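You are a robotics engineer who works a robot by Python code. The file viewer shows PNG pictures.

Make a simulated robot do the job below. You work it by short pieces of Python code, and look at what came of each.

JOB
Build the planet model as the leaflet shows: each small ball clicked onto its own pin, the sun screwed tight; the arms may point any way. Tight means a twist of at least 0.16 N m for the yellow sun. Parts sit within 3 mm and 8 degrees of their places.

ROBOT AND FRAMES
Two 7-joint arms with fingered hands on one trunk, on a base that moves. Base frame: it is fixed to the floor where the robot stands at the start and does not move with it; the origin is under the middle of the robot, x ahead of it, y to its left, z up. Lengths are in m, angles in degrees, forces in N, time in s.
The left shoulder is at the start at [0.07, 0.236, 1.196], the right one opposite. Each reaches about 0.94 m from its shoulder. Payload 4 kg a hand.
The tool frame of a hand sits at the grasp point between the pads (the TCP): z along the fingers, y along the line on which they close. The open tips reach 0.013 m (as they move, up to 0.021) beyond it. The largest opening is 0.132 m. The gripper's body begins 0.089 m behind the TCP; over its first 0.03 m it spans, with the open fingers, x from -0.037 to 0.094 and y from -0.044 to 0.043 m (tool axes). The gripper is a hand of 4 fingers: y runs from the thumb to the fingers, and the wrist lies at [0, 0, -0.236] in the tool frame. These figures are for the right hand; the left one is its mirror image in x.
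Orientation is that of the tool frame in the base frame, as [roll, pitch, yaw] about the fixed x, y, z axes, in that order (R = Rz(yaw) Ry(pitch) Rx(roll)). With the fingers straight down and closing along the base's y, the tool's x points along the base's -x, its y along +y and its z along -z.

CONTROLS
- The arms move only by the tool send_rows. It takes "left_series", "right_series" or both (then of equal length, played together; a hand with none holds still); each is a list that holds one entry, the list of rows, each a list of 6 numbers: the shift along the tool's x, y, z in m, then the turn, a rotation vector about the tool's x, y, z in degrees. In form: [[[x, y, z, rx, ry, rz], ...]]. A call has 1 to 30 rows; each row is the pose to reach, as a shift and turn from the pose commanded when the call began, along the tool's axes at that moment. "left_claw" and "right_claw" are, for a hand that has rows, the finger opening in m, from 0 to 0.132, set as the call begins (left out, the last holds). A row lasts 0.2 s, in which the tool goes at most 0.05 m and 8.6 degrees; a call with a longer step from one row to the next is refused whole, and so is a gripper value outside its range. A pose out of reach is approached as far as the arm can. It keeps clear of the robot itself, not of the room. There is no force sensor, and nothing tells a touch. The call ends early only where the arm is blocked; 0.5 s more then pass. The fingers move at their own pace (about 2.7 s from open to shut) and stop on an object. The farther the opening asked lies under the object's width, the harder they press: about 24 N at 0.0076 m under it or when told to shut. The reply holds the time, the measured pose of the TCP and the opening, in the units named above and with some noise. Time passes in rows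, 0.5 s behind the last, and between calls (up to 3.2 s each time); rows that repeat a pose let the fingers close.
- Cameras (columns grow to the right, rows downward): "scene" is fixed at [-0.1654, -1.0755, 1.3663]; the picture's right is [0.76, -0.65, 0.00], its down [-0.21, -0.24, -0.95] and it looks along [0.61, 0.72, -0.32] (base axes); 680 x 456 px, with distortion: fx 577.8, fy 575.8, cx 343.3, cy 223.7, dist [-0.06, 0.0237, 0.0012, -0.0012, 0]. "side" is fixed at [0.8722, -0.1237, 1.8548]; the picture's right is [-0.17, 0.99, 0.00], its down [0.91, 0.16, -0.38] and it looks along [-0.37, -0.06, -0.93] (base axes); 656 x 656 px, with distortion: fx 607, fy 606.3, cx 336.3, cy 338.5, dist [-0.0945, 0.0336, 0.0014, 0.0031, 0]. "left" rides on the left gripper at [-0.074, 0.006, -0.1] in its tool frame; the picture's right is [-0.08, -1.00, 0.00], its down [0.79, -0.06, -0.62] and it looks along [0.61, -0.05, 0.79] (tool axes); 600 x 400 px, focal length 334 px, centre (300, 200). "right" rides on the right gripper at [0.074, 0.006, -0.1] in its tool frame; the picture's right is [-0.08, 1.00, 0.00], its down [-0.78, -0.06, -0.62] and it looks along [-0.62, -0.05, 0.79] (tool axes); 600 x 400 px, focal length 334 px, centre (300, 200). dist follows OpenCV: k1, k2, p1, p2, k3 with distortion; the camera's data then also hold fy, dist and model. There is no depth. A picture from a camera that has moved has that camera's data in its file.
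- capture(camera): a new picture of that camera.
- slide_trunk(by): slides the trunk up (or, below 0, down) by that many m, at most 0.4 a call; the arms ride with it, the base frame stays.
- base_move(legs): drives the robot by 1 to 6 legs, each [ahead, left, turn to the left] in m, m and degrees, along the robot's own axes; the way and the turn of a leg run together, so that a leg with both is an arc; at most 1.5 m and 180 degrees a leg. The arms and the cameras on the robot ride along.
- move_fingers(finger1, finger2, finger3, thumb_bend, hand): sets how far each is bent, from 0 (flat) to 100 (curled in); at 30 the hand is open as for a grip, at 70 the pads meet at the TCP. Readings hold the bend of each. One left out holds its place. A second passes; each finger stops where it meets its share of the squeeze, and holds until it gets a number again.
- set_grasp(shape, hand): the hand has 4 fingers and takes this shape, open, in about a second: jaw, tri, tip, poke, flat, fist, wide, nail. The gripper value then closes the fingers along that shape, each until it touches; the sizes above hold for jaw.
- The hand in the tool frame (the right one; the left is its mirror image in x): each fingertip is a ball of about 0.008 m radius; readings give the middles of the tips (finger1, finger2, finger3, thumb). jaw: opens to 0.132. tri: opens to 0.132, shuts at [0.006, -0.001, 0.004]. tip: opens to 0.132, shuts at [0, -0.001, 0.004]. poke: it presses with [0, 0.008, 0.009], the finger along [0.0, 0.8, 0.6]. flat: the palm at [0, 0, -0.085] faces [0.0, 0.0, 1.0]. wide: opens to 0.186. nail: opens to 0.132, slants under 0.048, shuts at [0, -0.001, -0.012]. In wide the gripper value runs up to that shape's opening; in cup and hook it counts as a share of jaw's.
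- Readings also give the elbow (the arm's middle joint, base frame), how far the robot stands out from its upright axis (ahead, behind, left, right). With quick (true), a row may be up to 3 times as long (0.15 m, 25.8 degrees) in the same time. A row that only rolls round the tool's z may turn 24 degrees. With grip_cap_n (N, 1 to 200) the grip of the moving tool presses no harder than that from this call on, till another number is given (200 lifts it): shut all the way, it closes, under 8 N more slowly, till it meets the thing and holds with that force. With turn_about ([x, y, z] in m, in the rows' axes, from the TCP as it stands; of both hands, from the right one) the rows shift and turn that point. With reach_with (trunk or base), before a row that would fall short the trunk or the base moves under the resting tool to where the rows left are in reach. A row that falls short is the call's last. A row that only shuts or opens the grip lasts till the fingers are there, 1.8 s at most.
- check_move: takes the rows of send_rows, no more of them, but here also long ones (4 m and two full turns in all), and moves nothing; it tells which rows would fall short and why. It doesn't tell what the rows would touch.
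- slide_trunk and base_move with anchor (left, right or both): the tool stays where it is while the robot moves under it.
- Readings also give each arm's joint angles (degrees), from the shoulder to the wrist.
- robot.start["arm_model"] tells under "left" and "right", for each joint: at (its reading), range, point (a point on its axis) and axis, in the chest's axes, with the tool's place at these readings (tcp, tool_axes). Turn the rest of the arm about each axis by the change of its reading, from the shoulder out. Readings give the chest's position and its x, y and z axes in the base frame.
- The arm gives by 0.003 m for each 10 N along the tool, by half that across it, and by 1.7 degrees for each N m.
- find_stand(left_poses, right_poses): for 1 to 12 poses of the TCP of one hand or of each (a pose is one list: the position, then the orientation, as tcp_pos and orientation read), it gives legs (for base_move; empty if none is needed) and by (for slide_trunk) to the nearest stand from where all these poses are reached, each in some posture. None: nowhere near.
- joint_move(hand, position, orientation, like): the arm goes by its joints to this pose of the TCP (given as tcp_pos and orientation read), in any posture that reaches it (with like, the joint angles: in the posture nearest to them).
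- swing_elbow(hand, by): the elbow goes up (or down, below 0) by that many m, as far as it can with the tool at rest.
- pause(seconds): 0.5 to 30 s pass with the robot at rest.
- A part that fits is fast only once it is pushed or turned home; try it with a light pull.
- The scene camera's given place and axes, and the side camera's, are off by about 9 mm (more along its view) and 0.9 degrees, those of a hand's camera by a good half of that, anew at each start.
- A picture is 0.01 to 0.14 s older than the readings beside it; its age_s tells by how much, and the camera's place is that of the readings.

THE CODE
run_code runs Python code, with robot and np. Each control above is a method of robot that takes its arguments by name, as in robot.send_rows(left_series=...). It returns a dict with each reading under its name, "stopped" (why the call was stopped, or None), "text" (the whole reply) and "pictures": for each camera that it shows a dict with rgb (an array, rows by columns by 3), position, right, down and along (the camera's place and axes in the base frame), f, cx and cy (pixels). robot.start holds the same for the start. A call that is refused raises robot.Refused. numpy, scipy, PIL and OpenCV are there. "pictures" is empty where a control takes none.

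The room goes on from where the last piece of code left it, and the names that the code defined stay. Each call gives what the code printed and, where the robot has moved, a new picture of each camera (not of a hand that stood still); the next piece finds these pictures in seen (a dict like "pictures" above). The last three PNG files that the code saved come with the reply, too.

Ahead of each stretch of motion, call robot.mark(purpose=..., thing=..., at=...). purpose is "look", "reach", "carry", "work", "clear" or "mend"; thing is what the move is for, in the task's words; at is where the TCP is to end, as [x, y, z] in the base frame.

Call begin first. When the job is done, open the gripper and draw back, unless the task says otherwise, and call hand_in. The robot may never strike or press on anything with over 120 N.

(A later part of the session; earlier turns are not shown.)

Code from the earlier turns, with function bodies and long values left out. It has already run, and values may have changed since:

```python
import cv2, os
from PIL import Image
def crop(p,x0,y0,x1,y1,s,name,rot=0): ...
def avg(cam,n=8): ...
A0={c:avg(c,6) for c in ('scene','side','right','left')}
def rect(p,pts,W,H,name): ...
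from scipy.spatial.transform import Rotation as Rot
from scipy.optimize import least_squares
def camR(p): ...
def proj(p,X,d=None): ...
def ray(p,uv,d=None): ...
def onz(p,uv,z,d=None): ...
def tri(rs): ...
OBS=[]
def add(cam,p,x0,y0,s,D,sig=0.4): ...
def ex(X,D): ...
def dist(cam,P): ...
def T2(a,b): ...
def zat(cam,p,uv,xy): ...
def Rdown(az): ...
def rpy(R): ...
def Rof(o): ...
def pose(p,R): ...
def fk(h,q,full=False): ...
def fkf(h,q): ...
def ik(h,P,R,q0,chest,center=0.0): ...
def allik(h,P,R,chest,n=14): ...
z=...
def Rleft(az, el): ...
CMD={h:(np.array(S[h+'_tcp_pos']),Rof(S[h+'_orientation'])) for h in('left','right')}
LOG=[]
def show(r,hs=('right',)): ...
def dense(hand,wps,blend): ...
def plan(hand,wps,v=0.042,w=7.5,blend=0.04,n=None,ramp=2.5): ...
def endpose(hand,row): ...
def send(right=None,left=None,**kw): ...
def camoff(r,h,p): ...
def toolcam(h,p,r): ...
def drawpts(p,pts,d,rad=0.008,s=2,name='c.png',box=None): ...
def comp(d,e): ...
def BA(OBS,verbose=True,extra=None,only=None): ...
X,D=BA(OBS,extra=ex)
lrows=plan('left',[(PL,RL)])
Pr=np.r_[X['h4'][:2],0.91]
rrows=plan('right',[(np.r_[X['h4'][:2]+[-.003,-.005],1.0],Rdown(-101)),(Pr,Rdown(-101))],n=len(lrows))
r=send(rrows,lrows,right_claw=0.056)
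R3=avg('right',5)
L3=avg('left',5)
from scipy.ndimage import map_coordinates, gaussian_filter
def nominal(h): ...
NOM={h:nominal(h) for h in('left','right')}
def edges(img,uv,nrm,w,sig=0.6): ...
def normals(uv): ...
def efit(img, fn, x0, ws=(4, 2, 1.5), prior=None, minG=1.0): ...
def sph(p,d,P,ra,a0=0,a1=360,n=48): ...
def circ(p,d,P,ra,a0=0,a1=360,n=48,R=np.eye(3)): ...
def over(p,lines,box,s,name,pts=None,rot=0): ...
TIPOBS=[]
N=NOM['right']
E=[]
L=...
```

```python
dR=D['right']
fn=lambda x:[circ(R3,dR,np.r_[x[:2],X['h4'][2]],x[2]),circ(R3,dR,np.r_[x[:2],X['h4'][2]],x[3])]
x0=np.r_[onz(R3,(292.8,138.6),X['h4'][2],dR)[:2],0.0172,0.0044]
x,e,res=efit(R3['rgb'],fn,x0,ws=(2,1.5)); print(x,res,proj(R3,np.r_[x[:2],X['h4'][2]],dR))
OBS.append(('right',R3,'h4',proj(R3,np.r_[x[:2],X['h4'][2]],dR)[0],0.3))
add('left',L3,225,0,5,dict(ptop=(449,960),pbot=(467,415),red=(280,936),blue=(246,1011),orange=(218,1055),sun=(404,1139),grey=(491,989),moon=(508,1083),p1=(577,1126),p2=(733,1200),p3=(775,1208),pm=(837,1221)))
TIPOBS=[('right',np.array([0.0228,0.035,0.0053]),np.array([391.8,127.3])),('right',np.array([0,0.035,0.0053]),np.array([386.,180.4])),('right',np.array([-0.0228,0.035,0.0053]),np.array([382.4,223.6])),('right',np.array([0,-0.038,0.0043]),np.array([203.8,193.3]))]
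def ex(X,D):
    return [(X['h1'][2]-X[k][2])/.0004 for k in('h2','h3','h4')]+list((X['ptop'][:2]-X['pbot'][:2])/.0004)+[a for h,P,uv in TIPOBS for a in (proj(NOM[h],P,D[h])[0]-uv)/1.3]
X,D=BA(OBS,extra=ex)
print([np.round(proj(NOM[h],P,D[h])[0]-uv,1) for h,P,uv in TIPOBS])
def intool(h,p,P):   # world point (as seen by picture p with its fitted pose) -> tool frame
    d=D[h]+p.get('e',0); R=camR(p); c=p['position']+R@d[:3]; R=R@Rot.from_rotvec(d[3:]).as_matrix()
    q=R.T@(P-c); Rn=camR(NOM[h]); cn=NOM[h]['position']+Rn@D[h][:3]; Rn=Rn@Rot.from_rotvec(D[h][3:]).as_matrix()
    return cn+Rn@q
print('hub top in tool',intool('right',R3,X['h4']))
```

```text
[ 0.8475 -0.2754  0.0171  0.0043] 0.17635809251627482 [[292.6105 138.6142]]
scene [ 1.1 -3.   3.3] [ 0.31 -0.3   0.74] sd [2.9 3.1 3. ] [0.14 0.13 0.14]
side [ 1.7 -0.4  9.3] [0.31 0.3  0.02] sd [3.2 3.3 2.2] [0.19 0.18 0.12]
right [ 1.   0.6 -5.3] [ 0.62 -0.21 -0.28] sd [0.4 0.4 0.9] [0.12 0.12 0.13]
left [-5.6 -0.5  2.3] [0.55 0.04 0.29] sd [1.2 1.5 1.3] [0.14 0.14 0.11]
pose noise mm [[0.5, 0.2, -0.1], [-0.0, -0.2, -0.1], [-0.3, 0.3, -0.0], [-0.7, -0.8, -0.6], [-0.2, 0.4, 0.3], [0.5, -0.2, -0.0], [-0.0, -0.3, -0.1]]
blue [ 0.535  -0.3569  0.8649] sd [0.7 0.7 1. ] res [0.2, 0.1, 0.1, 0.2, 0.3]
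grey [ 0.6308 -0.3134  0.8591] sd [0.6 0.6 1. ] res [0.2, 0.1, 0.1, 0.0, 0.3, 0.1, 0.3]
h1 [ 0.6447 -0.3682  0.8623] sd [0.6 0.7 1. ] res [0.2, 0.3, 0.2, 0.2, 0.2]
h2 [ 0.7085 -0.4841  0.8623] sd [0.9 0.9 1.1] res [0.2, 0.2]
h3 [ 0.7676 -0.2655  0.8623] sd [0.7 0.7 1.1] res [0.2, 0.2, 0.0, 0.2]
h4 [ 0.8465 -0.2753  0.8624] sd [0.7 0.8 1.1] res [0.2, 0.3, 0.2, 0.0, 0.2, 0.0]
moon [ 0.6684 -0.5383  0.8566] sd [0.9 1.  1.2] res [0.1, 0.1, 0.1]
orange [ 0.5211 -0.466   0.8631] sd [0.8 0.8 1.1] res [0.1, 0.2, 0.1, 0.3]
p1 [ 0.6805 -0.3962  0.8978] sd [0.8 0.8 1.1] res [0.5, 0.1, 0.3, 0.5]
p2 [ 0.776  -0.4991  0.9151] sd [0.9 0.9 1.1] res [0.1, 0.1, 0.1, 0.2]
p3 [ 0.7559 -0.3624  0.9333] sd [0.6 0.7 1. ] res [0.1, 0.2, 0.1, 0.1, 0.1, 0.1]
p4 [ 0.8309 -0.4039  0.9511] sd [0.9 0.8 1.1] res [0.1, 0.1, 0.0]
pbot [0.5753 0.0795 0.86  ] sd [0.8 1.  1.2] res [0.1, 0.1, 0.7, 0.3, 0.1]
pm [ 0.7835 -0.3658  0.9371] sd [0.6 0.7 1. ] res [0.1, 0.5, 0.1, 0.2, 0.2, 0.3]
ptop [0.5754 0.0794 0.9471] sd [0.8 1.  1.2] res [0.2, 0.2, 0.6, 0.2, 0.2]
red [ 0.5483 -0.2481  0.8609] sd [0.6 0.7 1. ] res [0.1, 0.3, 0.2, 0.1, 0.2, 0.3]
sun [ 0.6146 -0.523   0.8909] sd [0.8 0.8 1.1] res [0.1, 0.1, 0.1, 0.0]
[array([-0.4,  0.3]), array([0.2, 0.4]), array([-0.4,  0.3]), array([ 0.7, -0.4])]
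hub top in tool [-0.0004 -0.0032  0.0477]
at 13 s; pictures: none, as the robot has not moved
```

```python
def sync(h,r,k=0.4,pos=True):
    p,R=CMD[h]; pm=np.array(r[h+'_tcp_pos']); Rm=Rof(r[h+'_orientation'])
    CMD[h]=(p+(k if pos else 0)*(pm-p),Rot.from_rotvec(k*Rot.from_matrix(Rm@R.T).as_rotvec()).as_matrix()@R)
sync('right',r,0.7); sync('left',r,0.8)
CMD['right']=(X['h4']-CMD['right'][1]@intool('right',R3,X['h4']),CMD['right'][1]); print(CMD['right'][0])
HG=np.array([0,-0.0007,-0.0015])   # hub top centre in the tool frame when gripped
Rg=Rdown(-102); Pg=X['h4']-Rg@HG
robot.mark(purpose='reach',thing='longest arm',at=Pg.tolist())
r=send(plan('right',[(Pg+[0,0,.022],Rg),(Pg,Rg)],v=0.016,blend=.01,ramp=1.5))
r=send([[0.]*6],right_claw=0.0)
```

```text
[ 0.8432 -0.2751  0.9101]
t 14.7 stopped None
right [ 0.8464 -0.2751  0.86  ] [180.0, -0.1, -102.0] err mm [ 0.5  0.  -0.9] deg [-0.1   0.02 -0.  ] w 0.0563 bend [53.0, 53.0, 53.0, 53.0]
   q [101.5, 16.9, -131.3, 48.1, -67.4, 32.9, -44.1] tips [[0.023, 0.0347, 0.0051], [0.0002, 0.0347, 0.0055], [-0.022, 0.0349, 0.0053], [0.0007, -0.0386, 0.0045]]
   chest [0.1564, 0.0011, 1.1906] [0.1516, -0.0019, -0.0]
t 16.4 stopped None
right [ 0.8466 -0.2754  0.8602] [-179.9, -0.1, -102.1] err mm [ 0.7 -0.3 -0.7] deg [-0.12 -0.08 -0.1 ] w 0.025 bend [66.0, 60.0, 66.0, 61.0]
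   q [101.5, 16.9, -131.3, 48.1, -67.3, 32.9, -44.1] tips [[0.023, 0.0145, 0.005], [-0.0001, 0.0239, 0.0058], [-0.0229, 0.0138, 0.0052], [-0.0001, -0.0254, 0.0043]]
   chest [0.1564, 0.0011, 1.1906] [0.1516, -0.0019, -0.0]
at 16 s; pictures: scene, right, side
```

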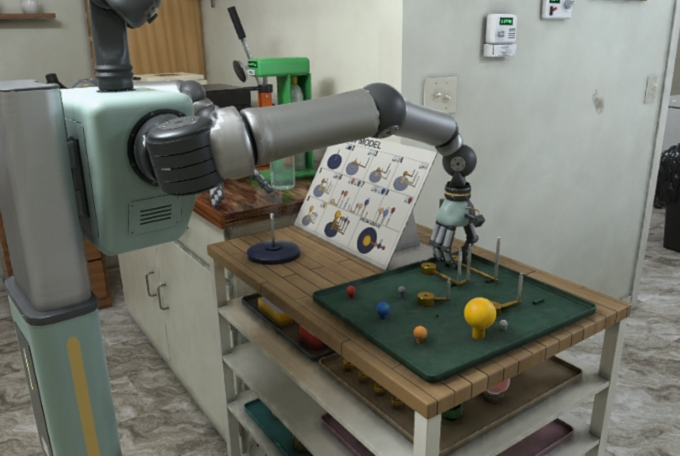

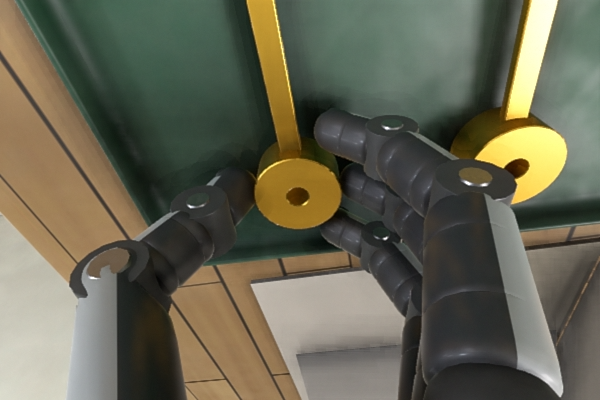

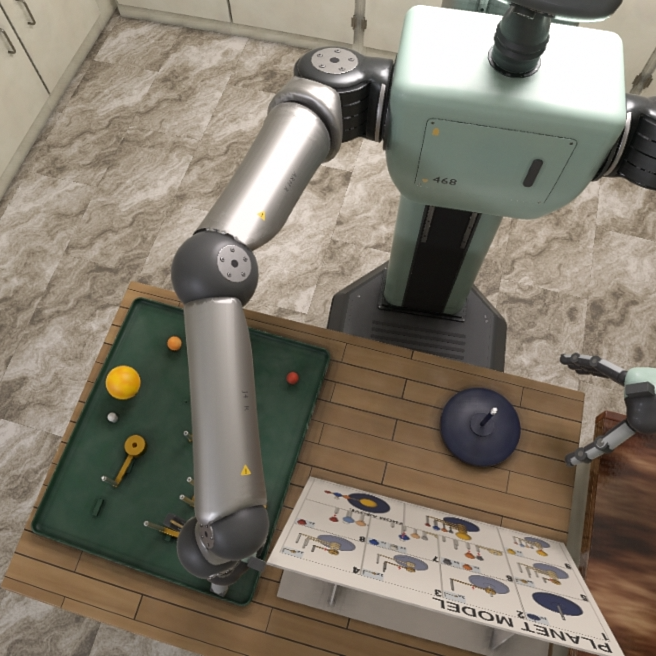

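```python
G0=avg('right',4)
p0,R0=CMD['right']
P1=p0+[0,-0.015,0.115]
robot.mark(purpose='carry',thing='longest arm',at=P1.tolist())
r=send(plan('right',[(p0+[0,0,.03],R0),(P1,R0)],v=0.025,blend=.02))
G1=avg('right',4)
a=over(G0,[],(220,0,400,260),4,None); b=over(G1,[],(220,0,400,260),4,None)
Image.fromarray(np.hstack([a,b])).save('a.png')
```

```text
t 18.9 stopped None
right [ 0.8475 -0.2904  0.9773] [-179.9, -0.1, -102.1] err mm [ 1.6 -0.3  1.4] deg [-0.12 -0.08 -0.1 ] w 0.0 bend [77.0, 68.0, 77.0, 73.0]
   q [112.0, 14.9, -135.7, 44.9, -76.9, 42.6, -51.7] tips [[0.0229, -0.008, -0.001], [-0.0006, 0.01, 0.0054], [-0.023, -0.0077, -0.0013], [-0.0005, 0.0007, 0.0005]]
   chest [0.1563, 0.0011, 1.1906] [0.1516, -0.0019, -0.0]
at 19 s; pictures: scene, right, side, a.png
```

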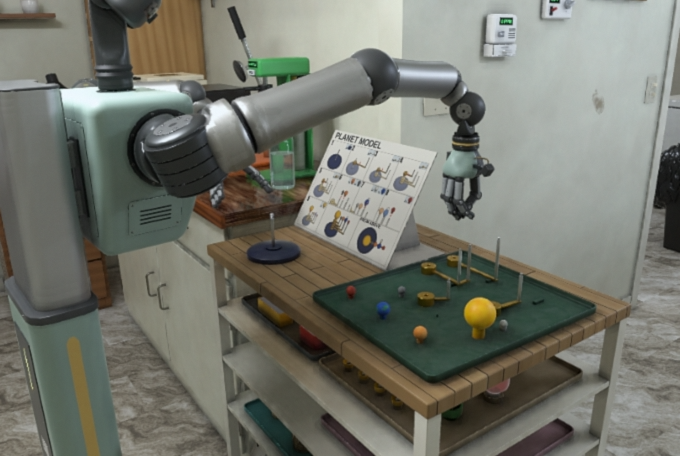

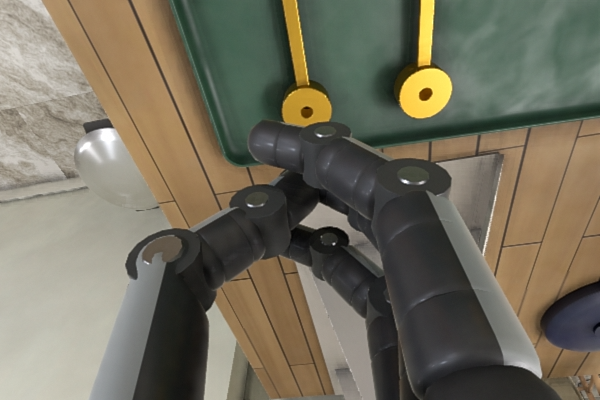

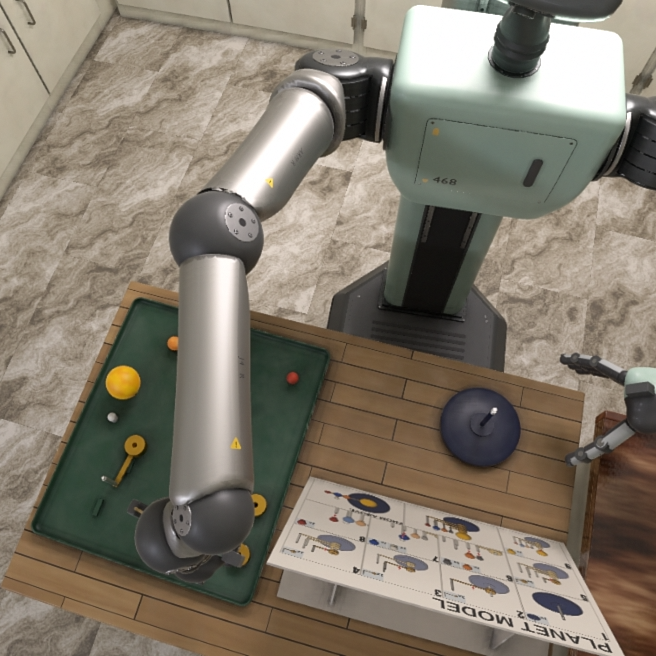

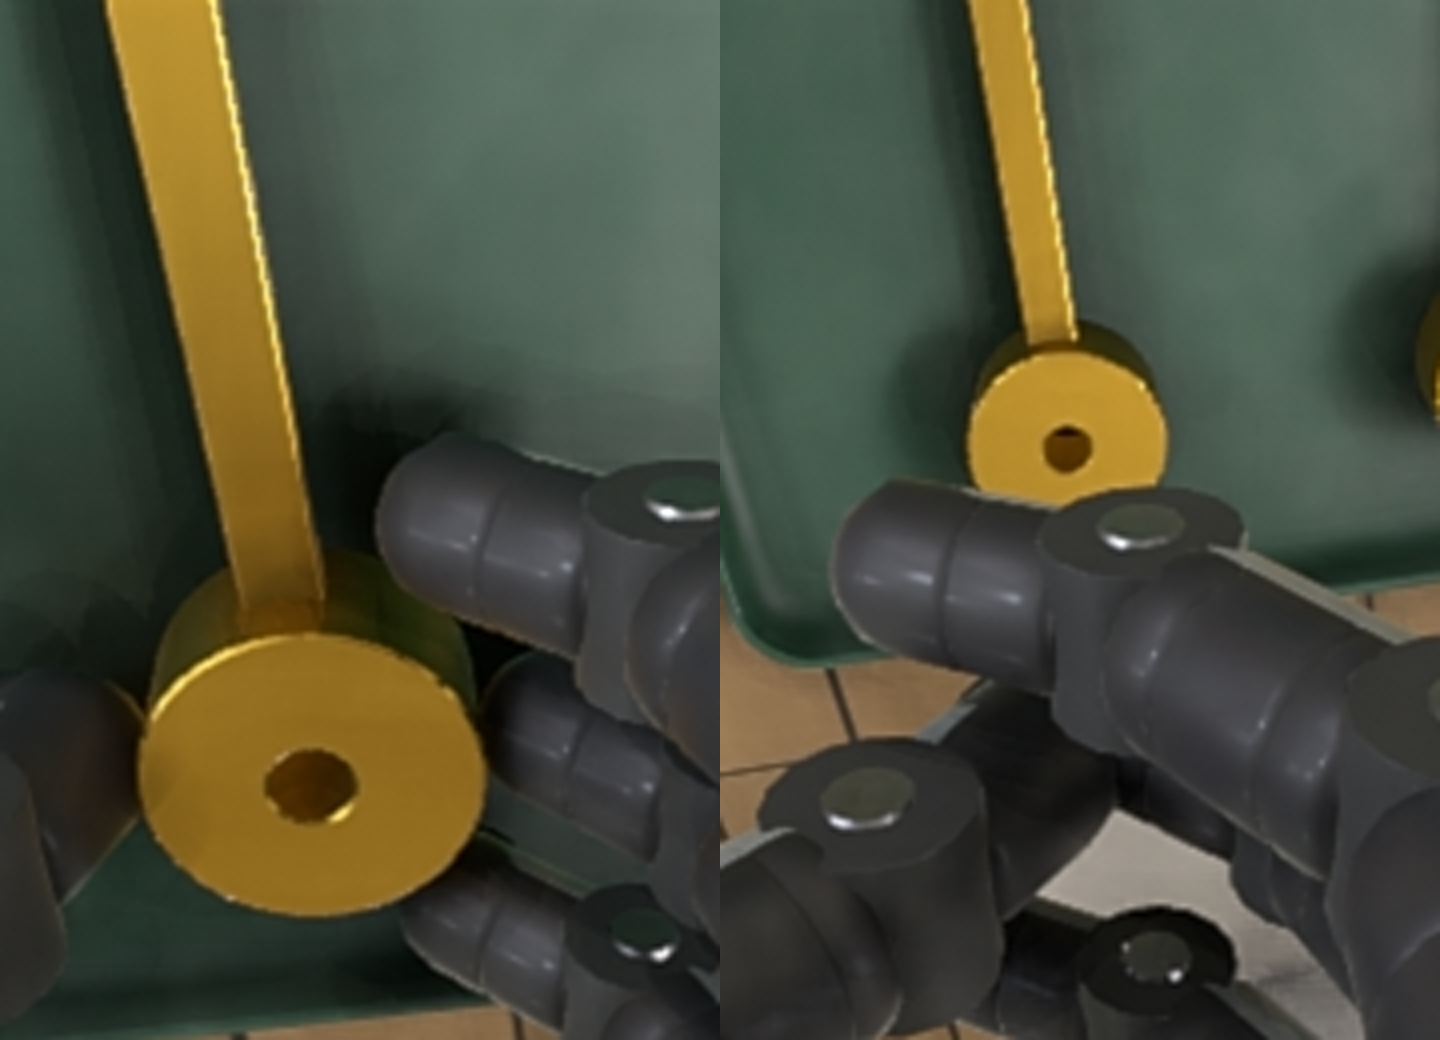

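```python
dR=D['right']
def fithub(p,x0,arcs=[(0,360)],ws=(3,2,1.5),free_r=False):
    fn=lambda x:[circ(N,dR,x[:3],0.0171,*a) for a in arcs]+[circ(N,dR,x[:3],0.0043)]
    x,e,res=efit(p['rgb'],fn,x0,ws=ws); return x,e,res,fn(x)
print(proj(N,HG,dR))
x,e,res,L=fithub(G0,onz(N,(297.7,196.5),0.0,dR)); print('hub top in tool at the grip',x,res)
a=over(G0,L,(200,90,420,260),4,None)
x1,e,res,L=fithub(G1,onz(N,(306.8,112.3),0.114,dR),[(-110,110)]); print('after',x1,res,CMD['right'][0]+CMD['right'][1]@x1)
print('now at',onz(G1,(306.8,112.3),X['h4'][2],dR),onz(G1,(426,94),X['h3'][2],dR),X['h4'],X['h3'])
sc=avg('scene',4)
b=np.hstack([over(A0['scene'],[],(410,225,520,295),4,None),over(sc,[],(410,225,520,295),4,None)])
Image.fromarray(np.vstack([a,b])).save('a.png')
print(LOG[-2]['text'])
```

```text
[[296.0967 196.1985]]
hub top in tool at the grip [-0.0012 -0.0001 -0.0001] 0.28251733959540415
after [-0.0158  0.0037  0.116 ] 0.16902015767581557 [ 0.8456 -0.2739  0.8599]
now at [ 0.8465 -0.2739  0.8624] [ 0.7672 -0.264   0.8623] [ 0.8465 -0.2753  0.8624] [ 0.7676 -0.2655  0.8623]
t: 16.4
left_tcp_pos: [0.5643, 0.1913, 0.9774]
left_orientation: [-179.9, -40.0, -89.9]
left_gripper_width: 0.1318
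left_shape: jaw
left_bend: [30.0, 30.0, 30.0, 30.0]
left_fingertips: [[-0.0237, 0.0738, 0.0053], [0.0002, 0.0743, 0.0055], [0.0232, 0.0743, 0.005], [0.0001, -0.077, 0.0038]]
left_joint angles: [112.7, 77.6, -108.7, 128.3, -55.2, 29.2, -28.9]
left_elbow: [0.322, 0.5674, 1.2234]
right_tcp_pos: [0.8466, -0.2754, 0.8602]
right_orientation: [-179.9, -0.1, -102.1]
right_gripper_width: 0.025
right_shape: jaw
right_bend: [66.0, 60.0, 66.0, 61.0]
right_fingertips: [[0.023, 0.0145, 0.005], [-0.0001, 0.0239, 0.0058], [-0.0229, 0.0138, 0.0052], [-0.0001, -0.0254, 0.0043]]
right_joint angles: [101.5, 16.9, -131.3, 48.1, -67.3, 32.9, -44.1]
right_elbow: [0.5584, -0.315, 1.2415]
right joints allow a turn about the tool's z of: [230.0, -140.0]
trunk travel left (down, up): [-0.674, 0.266]
robot x, y, heading: [0.1516, -0.0019, -0.0]
stands out: [0.765, 0.288, 0.643, 0.395]
chest position: [0.1564, 0.0011, 1.1906]
chest axes: [[1.0, -0.0015, -0.0037], [0.0015, 1.0, -0.0008], [0.0037, 0.0008, 1.0]]
at 19 s; pictures: a.png
```

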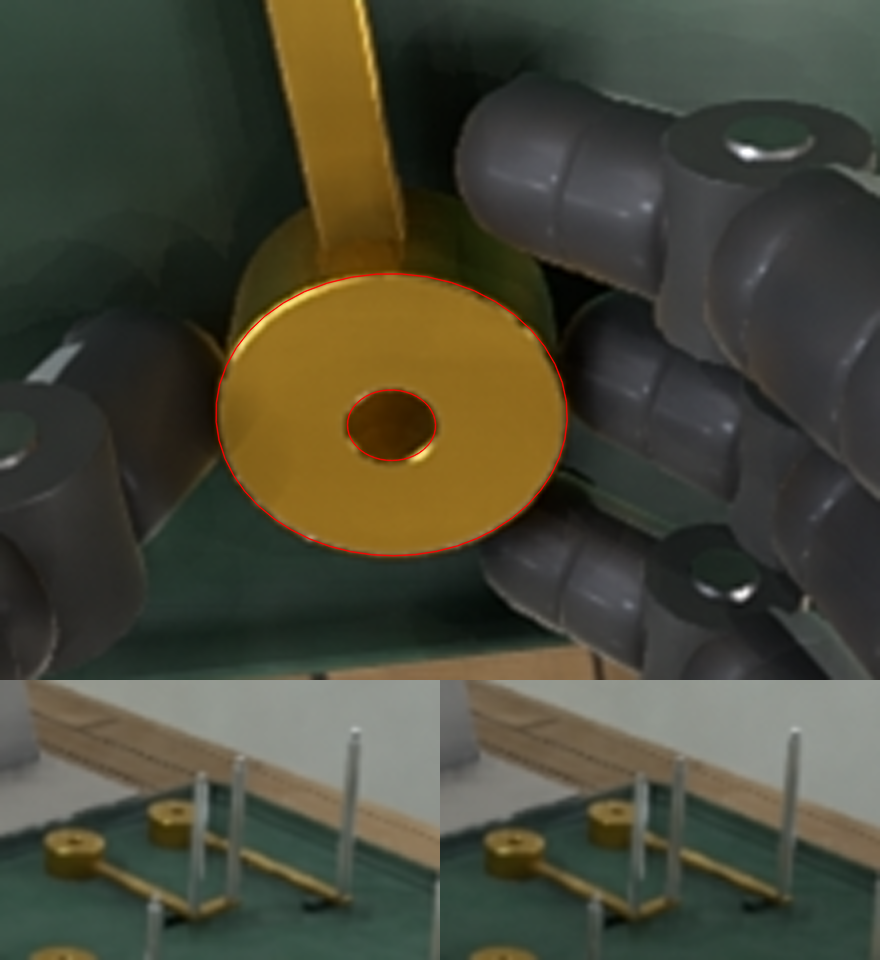

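```python
print([list(l['pictures'].keys()) for l in LOG])
a=A0['scene']['rgb'].astype(float); b=sc['rgb'].astype(float)
def shift(a,b,box):
    A=cv2.cvtColor(np.float32(a[box[1]:box[3],box[0]:box[2]]),cv2.COLOR_RGB2GRAY);B=cv2.cvtColor(np.float32(b[box[1]:box[3],box[0]:box[2]]),cv2.COLOR_RGB2GRAY)
    cc,W=cv2.findTransformECC(A,B,np.eye(2,3,dtype=np.float32),cv2.MOTION_TRANSLATION,(3,100,1e-6),None,1); return W[:,2],cc
print('mars pin',shift(a,b,(492,233,506,246)),'hub4',shift(a,b,(444,252,457,268)),'hub3',shift(a,b,(418,259,438,277)),'venus pin',shift(a,b,(514,269,528,283)))
crop(G0,430,90,590,220,6,'a.png')
fn=lambda x:[circ(N,dR,np.r_[x[:2],z],0.0171,a0,a1)for a0,a1 in[(0,360)]]
for z in(-0.003,0,0.003):
    p4=onz(N,(297.7,196.5),z,dR); p3=onz(N,(515.3,168.3),z,dR); print(z,p4,p3,np.linalg.norm(p3-p4))
print(np.linalg.norm(X['h3']-X['h4']))
for l in LOG[-3:-1]:
    if 'scene' in l['pictures']: pass
ims=[over(l['pictures']['scene'],[],(415,215,490,280),8,None) for l in LOG[-3:-1] if 'scene' in l['pictures']]
if ims: Image.fromarray(np.hstack(ims)).save('b.png')
ims=[over(l['pictures']['right'],[],(180,90,420,260),3,None) for l in LOG[-3:-1] if 'right' in l['pictures']]+[over(G0,[],(180,90,420,260),3,None)]
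Image.fromarray(np.hstack(ims)).save('c.png')
```

```text
[[], [], [], [], [], []]
mars pin (array([-0.112 , -0.0272], dtype=float32), 0.912817540619941) hub4 (array([ 0.0845, -0.0103], dtype=float32), 0.9876140827755061) hub3 (array([-0.0167,  0.0222], dtype=float32), 0.9979325962416641) venus pin (array([0.169 , 0.1574], dtype=float32), 0.9685725076857382)
-0.003 [ 0.0009  0.     -0.003 ] [ 0.0079  0.0782 -0.003 ] 0.07845401710362807
0 [-0.0013 -0.0002  0.    ] [0.0059 0.0803 0.    ] 0.08077272938125556
0.003 [-0.0035 -0.0004  0.003 ] [0.0038 0.0823 0.003 ] 0.08309144165888306
0.07956658980001081
at 19 s; pictures: a.png, c.png
```

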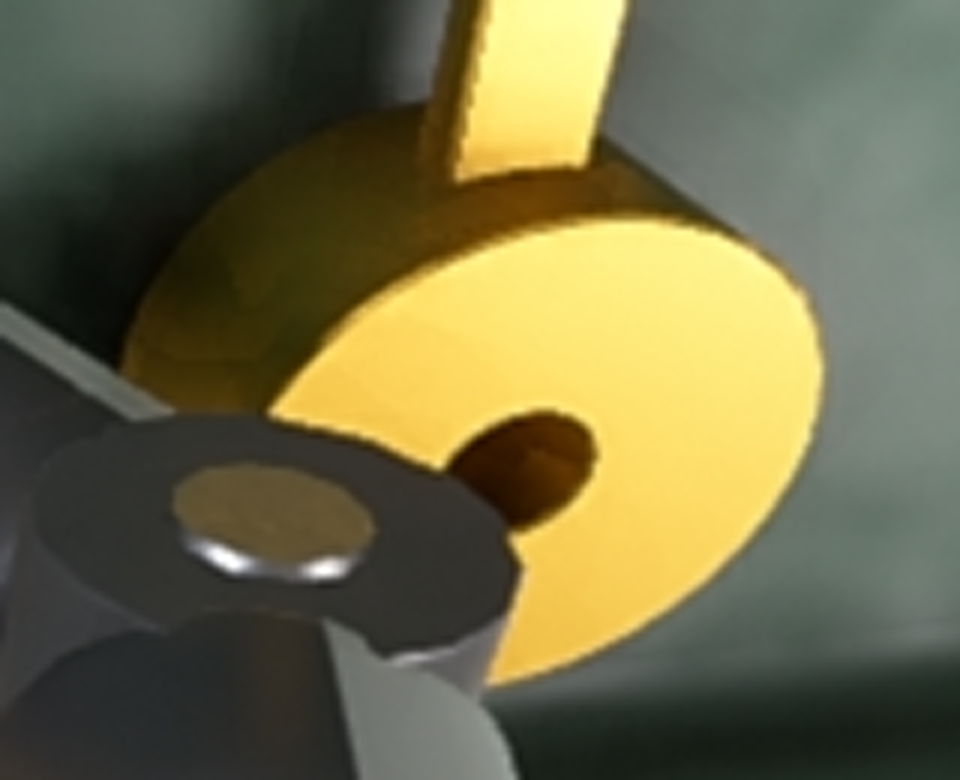

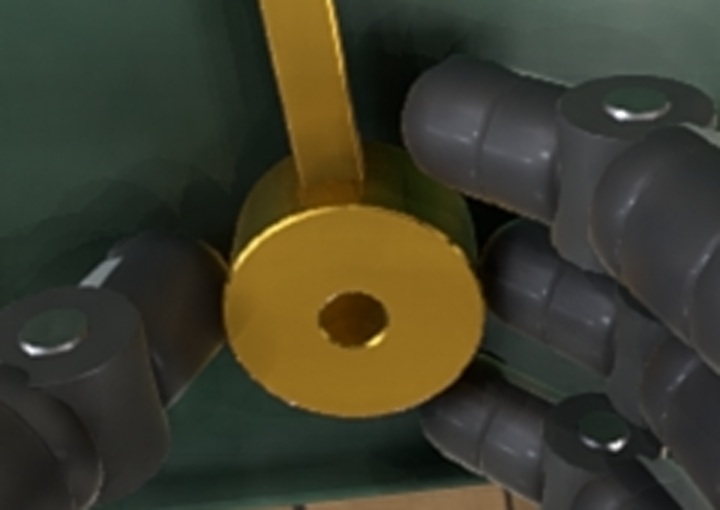

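```python
PICS={}
Pg2=Pg+[0,0,-0.002]
robot.mark(purpose='mend',thing='longest arm',at=Pg2.tolist())
r=send(plan('right',[(Pg2+[0,0,.05],Rg),(Pg2,Rg)],blend=.03,n=11),right_claw=0.052)
PICS['open']=avg('right',3)
r=send([[0.]*6]*3,right_claw=0.0,grip_cap_n=8)
PICS['shut']=avg('right',3)
Image.fromarray(np.hstack([over(PICS[k],[],(170,80,420,280),3,None) for k in('open','shut')])).save('a.png')
```

```text
t 21.5 stopped None
right [ 0.8475 -0.2769  0.8611] [180.0, 0.0, -102.1] err mm [ 1.6 -1.8  2.2] deg [ 0.   0.  -0.1] w 0.0516 bend [54.0, 55.0, 54.0, 54.0]
   q [101.0, 16.9, -130.5, 47.4, -68.0, 32.5, -44.8] tips [[0.0226, 0.0343, 0.0044], [0.0001, 0.0332, 0.0047], [-0.0233, 0.0345, 0.0049], [-0.0004, -0.0366, 0.004]]
   chest [0.1559, 0.0013, 1.1907] [0.1516, -0.0019, -0.0]
t 22.8 stopped None
right [ 0.8473 -0.2768  0.8612] [180.0, -0.1, -102.1] err mm [ 1.4 -1.7  2.3] deg [-0.1   0.02 -0.1 ] w 0.0275 bend [63.0, 61.0, 63.0, 61.0]
   q [101.0, 16.9, -130.5, 47.4, -68.0, 32.5, -44.8] tips [[0.0235, 0.0203, 0.0053], [-0.0003, 0.024, 0.0048], [-0.0226, 0.0198, 0.0046], [-0.0002, -0.0243, 0.0046]]
   chest [0.1552, 0.0015, 1.1909] [0.1516, -0.0019, -0.0]
at 23 s; pictures: scene, right, side, a.png
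```

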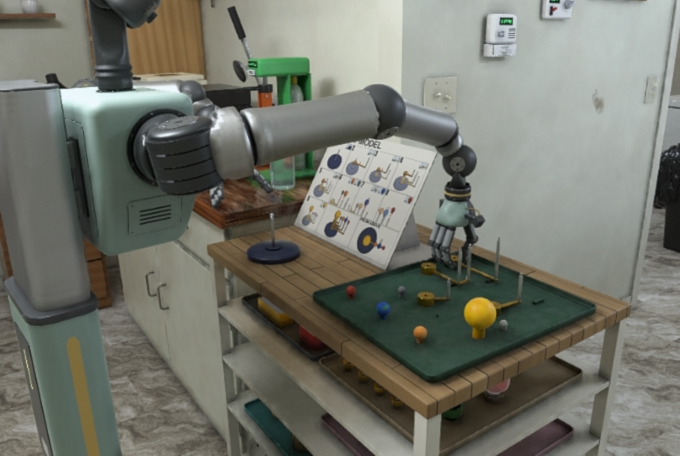

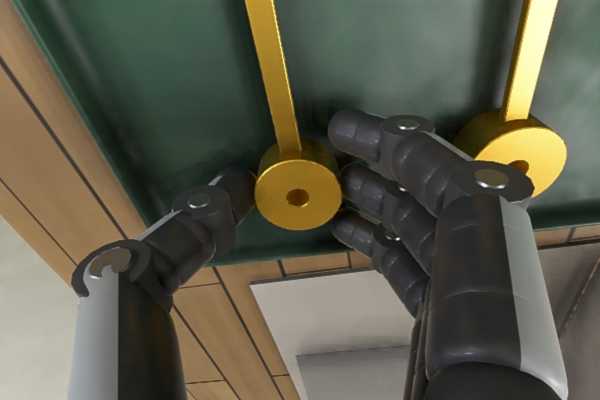

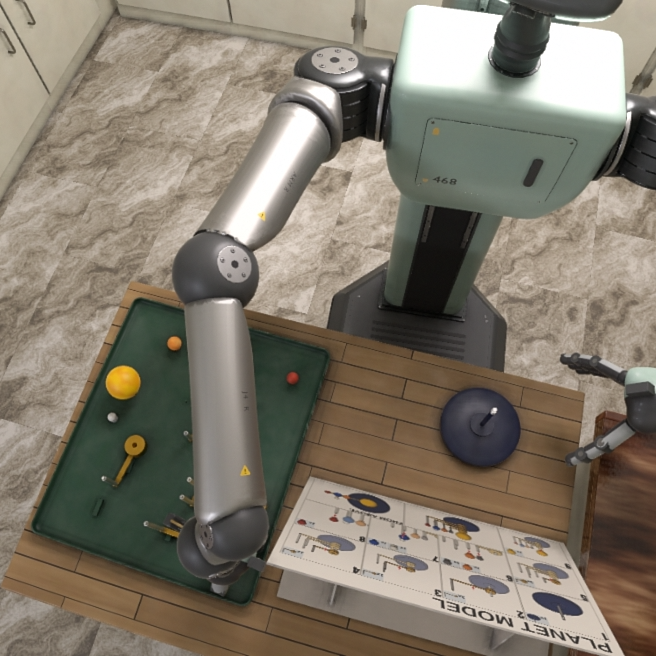

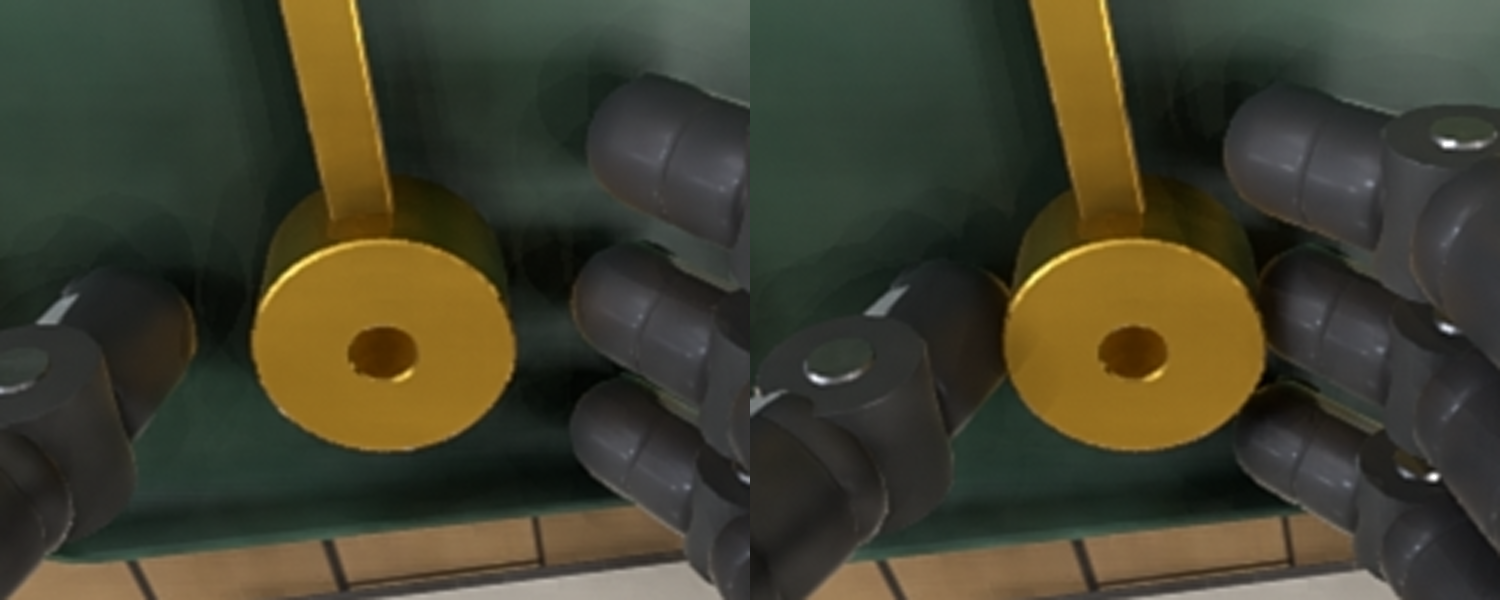

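```python
robot.mark(purpose='carry',thing='longest arm',at=(CMD['right'][0]+[0,0,.005]).tolist())
r=send([[0,0,-z,0,0,0] for z in(.001,.003,.005)])
PICS['lift']=avg('right',3)
Image.fromarray(np.hstack([over(PICS[k],[],(170,0,420,280),3,None) for k in('shut','lift')])).save('a.png')
sc2=avg('scene',4)
Image.fromarray(np.hstack([over(q,[],(410,225,520,295),7,None) for q in(sc,sc2)])).save('b.png')
print('mars pin',shift(sc['rgb'],sc2['rgb'],(492,233,506,246)),'hub3',shift(PICS['shut']['rgb'],PICS['lift']['rgb'],(530,115,580,175)),'hub4',shift(PICS['shut']['rgb'],PICS['lift']['rgb'],(280,185,315,215)))
```

```text
t 23.9 stopped None
right [ 0.846  -0.2751  0.8642] [-179.9, -0.1, -102.1] err mm [0.1 0.  0.3] deg [-0.12 -0.08 -0.1 ] w 0.0209 bend [69.0, 60.0, 70.0, 61.0]
   q [101.4, 16.9, -130.4, 47.7, -68.3, 32.4, -44.8] tips [[0.0226, 0.0094, 0.0063], [-0.0002, 0.0249, 0.0047], [-0.023, 0.0066, 0.005], [-0.0002, -0.0243, 0.0046]]
   chest [0.1557, 0.0013, 1.1909] [0.1516, -0.0019, -0.0]
mars pin (array([ 0.2839, -1.3847], dtype=float32), 0.6666983024715742) hub3 (array([-5.6583, -5.6553], dtype=float32), 0.9968436657745637) hub4 (array([-0.8953, -5.5397], dtype=float32), 0.9826009317951533)
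at 24 s; pictures: scene, right, side, a.png, b.png
```

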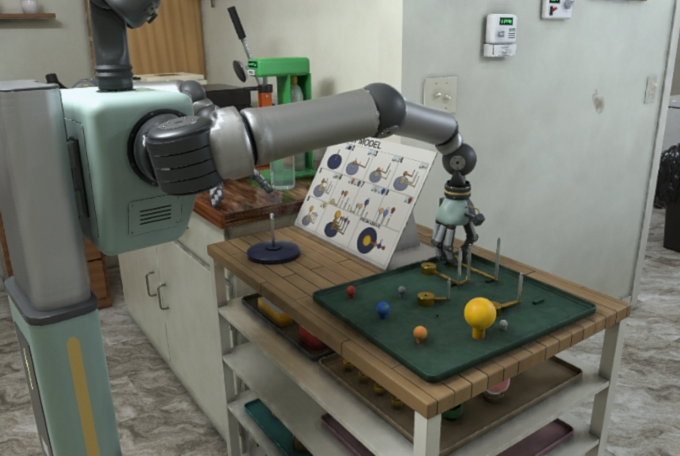

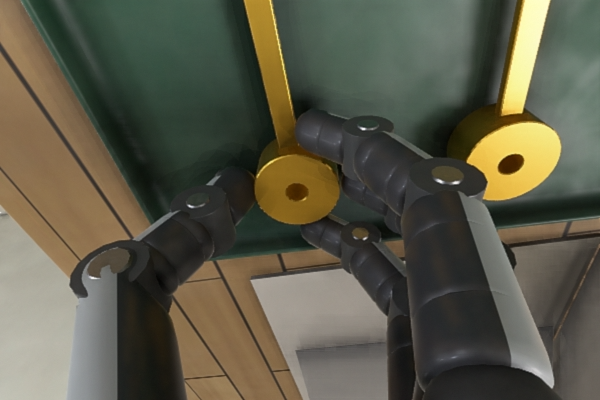

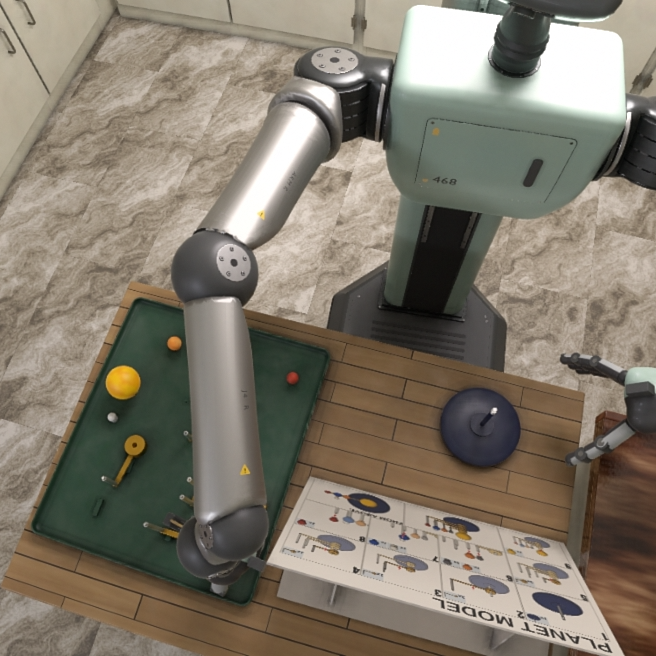

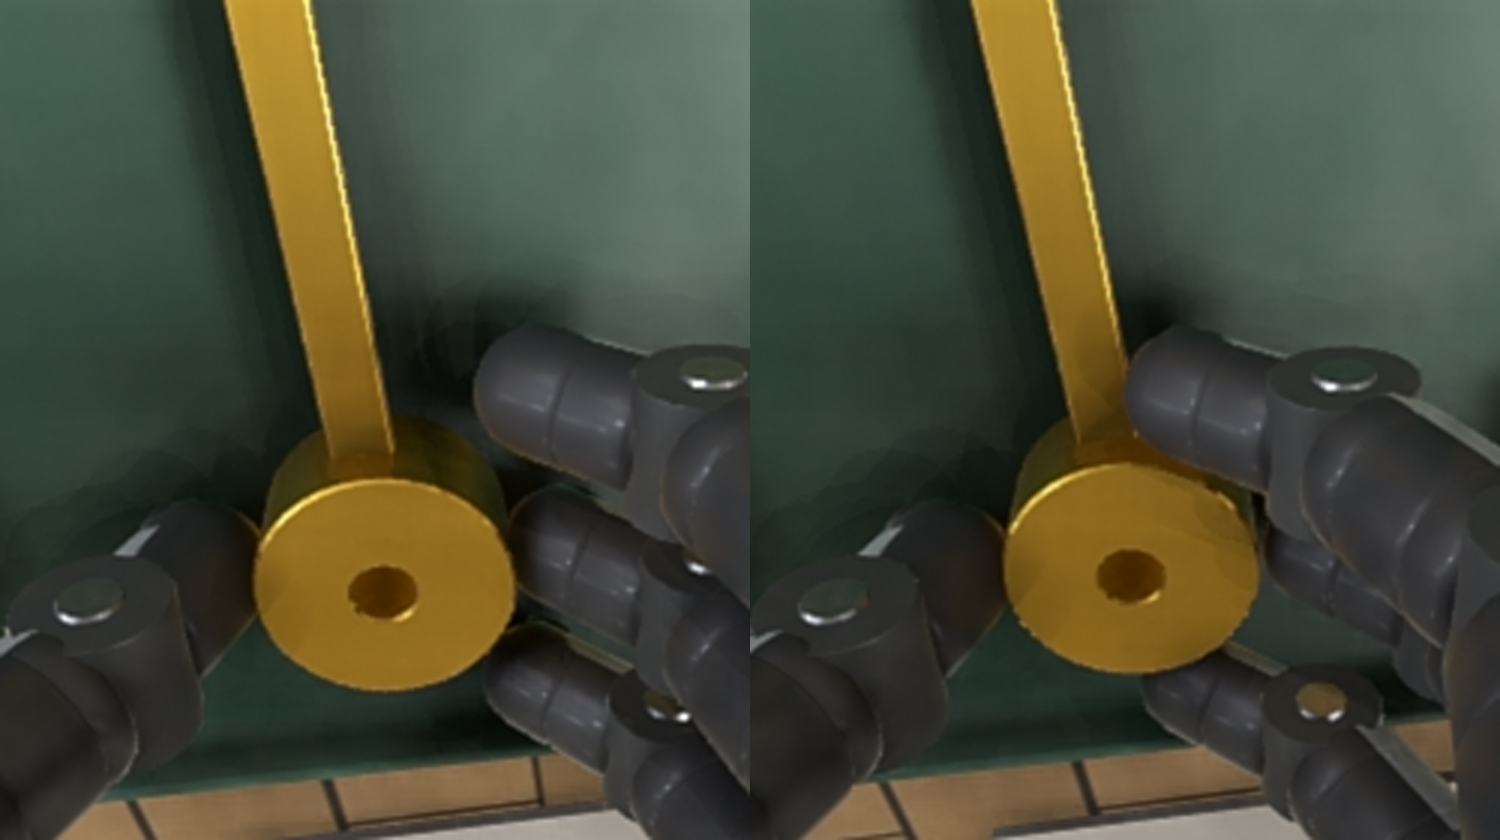

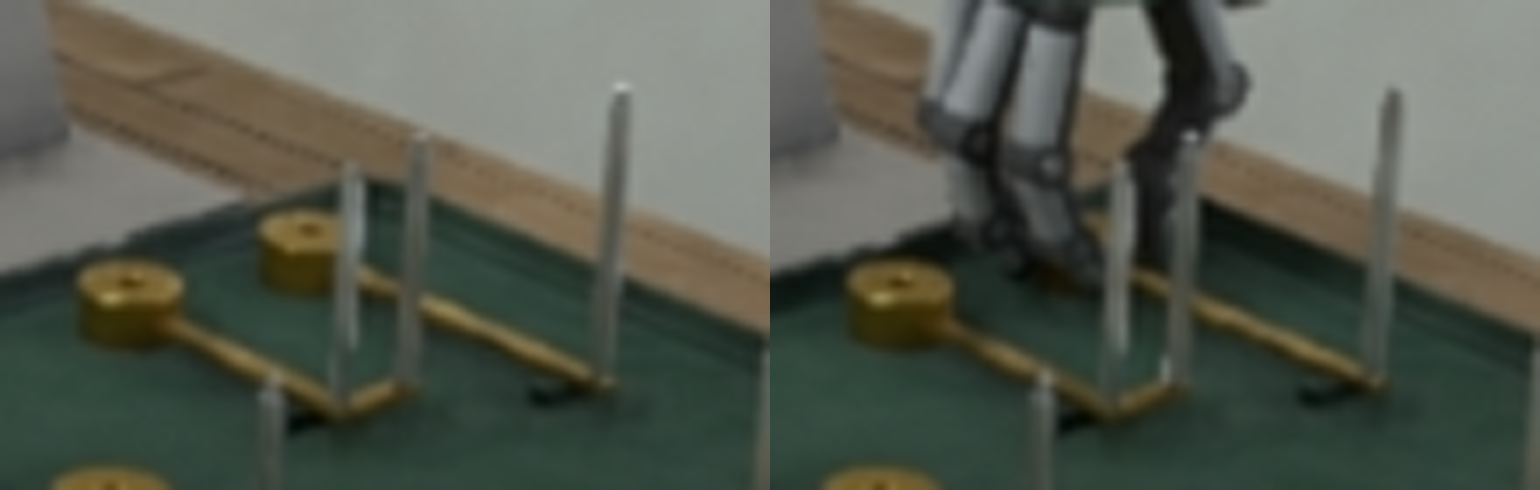

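```python
robot.mark(purpose='mend',thing='longest arm',at=(CMD['right'][0]+[0,0,-.0025]).tolist())
r=send([[0,0,z,0,0,0] for z in(.0015,.0025,.0025,.0025,.0025)],grip_cap_n=15)
PICS['re']=avg('right',3)
Image.fromarray(np.hstack([over(PICS[k],[],(170,0,420,280),3,None) for k in('lift','re')])).save('a.png')
print('hub3',shift(PICS['lift']['rgb'],PICS['re']['rgb'],(530,115,580,175)),'hub4',shift(PICS['lift']['rgb'],PICS['re']['rgb'],(280,180,315,210)))
```

```text
t 25.4 stopped None
right [ 0.8482 -0.2765  0.8632] [179.9, -0.1, -102.2] err mm [ 2.3 -1.4  1.8] deg [-0.08  0.12 -0.2 ] w 0.0192 bend [70.0, 61.0, 73.0, 62.0]
   q [101.2, 16.8, -130.5, 47.3, -68.3, 32.6, -44.9] tips [[0.0229, 0.0072, 0.0045], [-0.0004, 0.024, 0.0046], [-0.0227, 0.0017, 0.0033], [-0.0002, -0.0225, 0.0033]]
   chest [0.1555, 0.0015, 1.1909] [0.1516, -0.0019, -0.0]
hub3 (array([3.6747, 3.5117], dtype=float32), 0.9972548553318069) hub4 (array([5.1943, 1.671 ], dtype=float32), 0.9687597022983064)
at 25 s; pictures: scene, side, a.png
```

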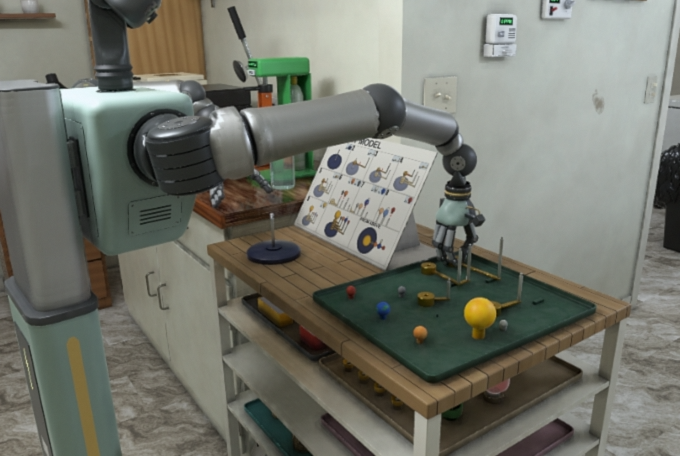

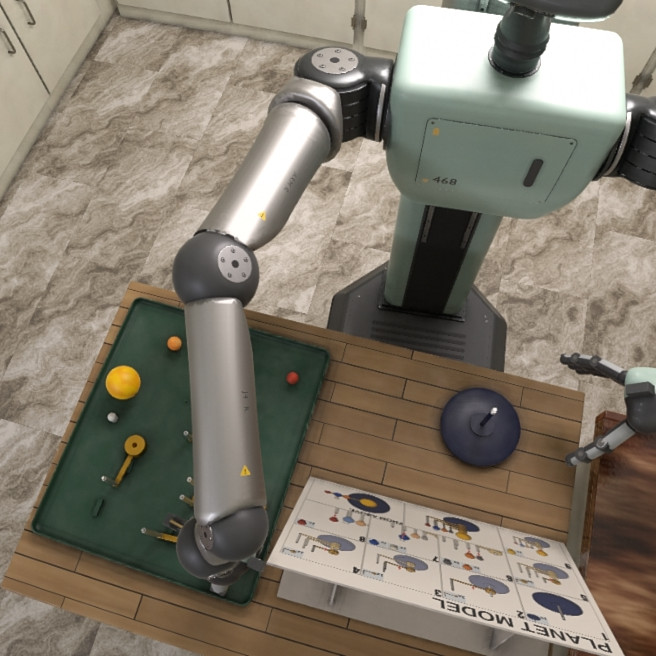

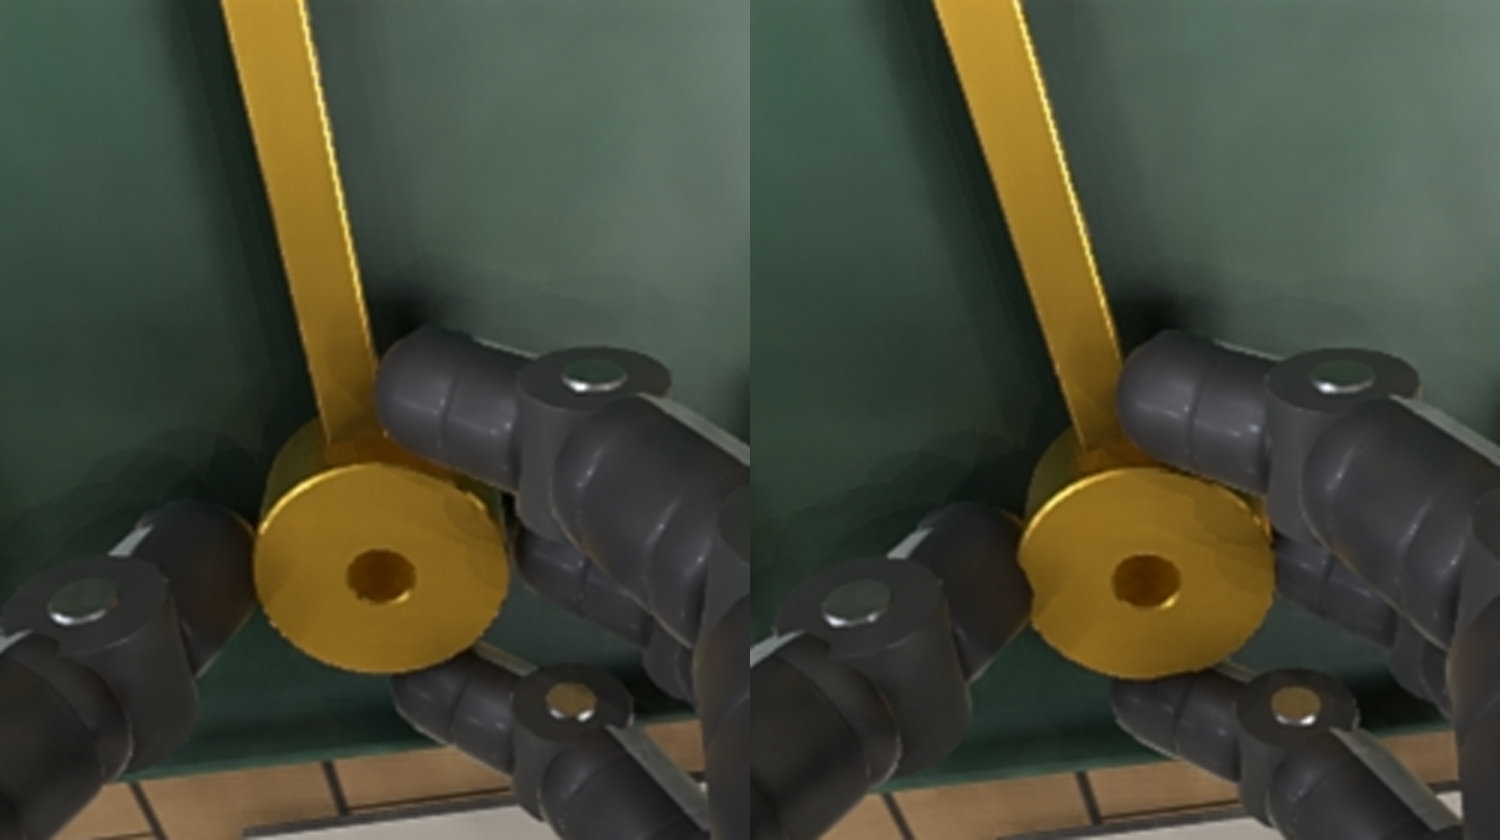

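```python
sc3=avg('scene',4)
robot.mark(purpose='carry',thing='longest arm',at=(CMD['right'][0]+[0,0,.008]).tolist())
r=send([[0,0,-z,0,0,0] for z in(.002,.005,.008)])
PICS['l2']=avg('right',3); sc4=avg('scene',4)
Image.fromarray(np.hstack([over(PICS[k],[],(170,0,420,280),3,None) for k in('re','l2')])).save('a.png')
Image.fromarray(np.hstack([over(q,[],(410,225,520,295),7,None) for q in(sc3,sc4)])).save('b.png')
print('hub3',shift(PICS['re']['rgb'],PICS['l2']['rgb'],(530,115,580,175)),'hub4',shift(PICS['re']['rgb'],PICS['l2']['rgb'],(285,180,320,210)))
```

```text
t 26.5 stopped None
right [ 0.8473 -0.2771  0.8685] [179.9, -0.1, -102.1] err mm [ 1.4 -2.  -0.9] deg [-0.08  0.12 -0.1 ] w 0.0184 bend [71.0, 60.0, 73.0, 62.0]
   q [102.0, 17.1, -130.3, 48.1, -68.8, 32.6, -44.9] tips [[0.0229, 0.0072, 0.0045], [-0.0004, 0.024, 0.0046], [-0.0227, 0.0017, 0.0033], [-0.0002, -0.0207, 0.0025]]
   chest [0.1562, 0.0013, 1.1916] [0.1516, -0.0019, -0.0]
hub3 (array([-12.7792,  -7.6904], dtype=float32), 0.9971488157956604) hub4 (array([ 2.1238, -2.0754], dtype=float32), 0.9472486486338971)
at 26 s; pictures: scene, right, side, a.png, b.png
```

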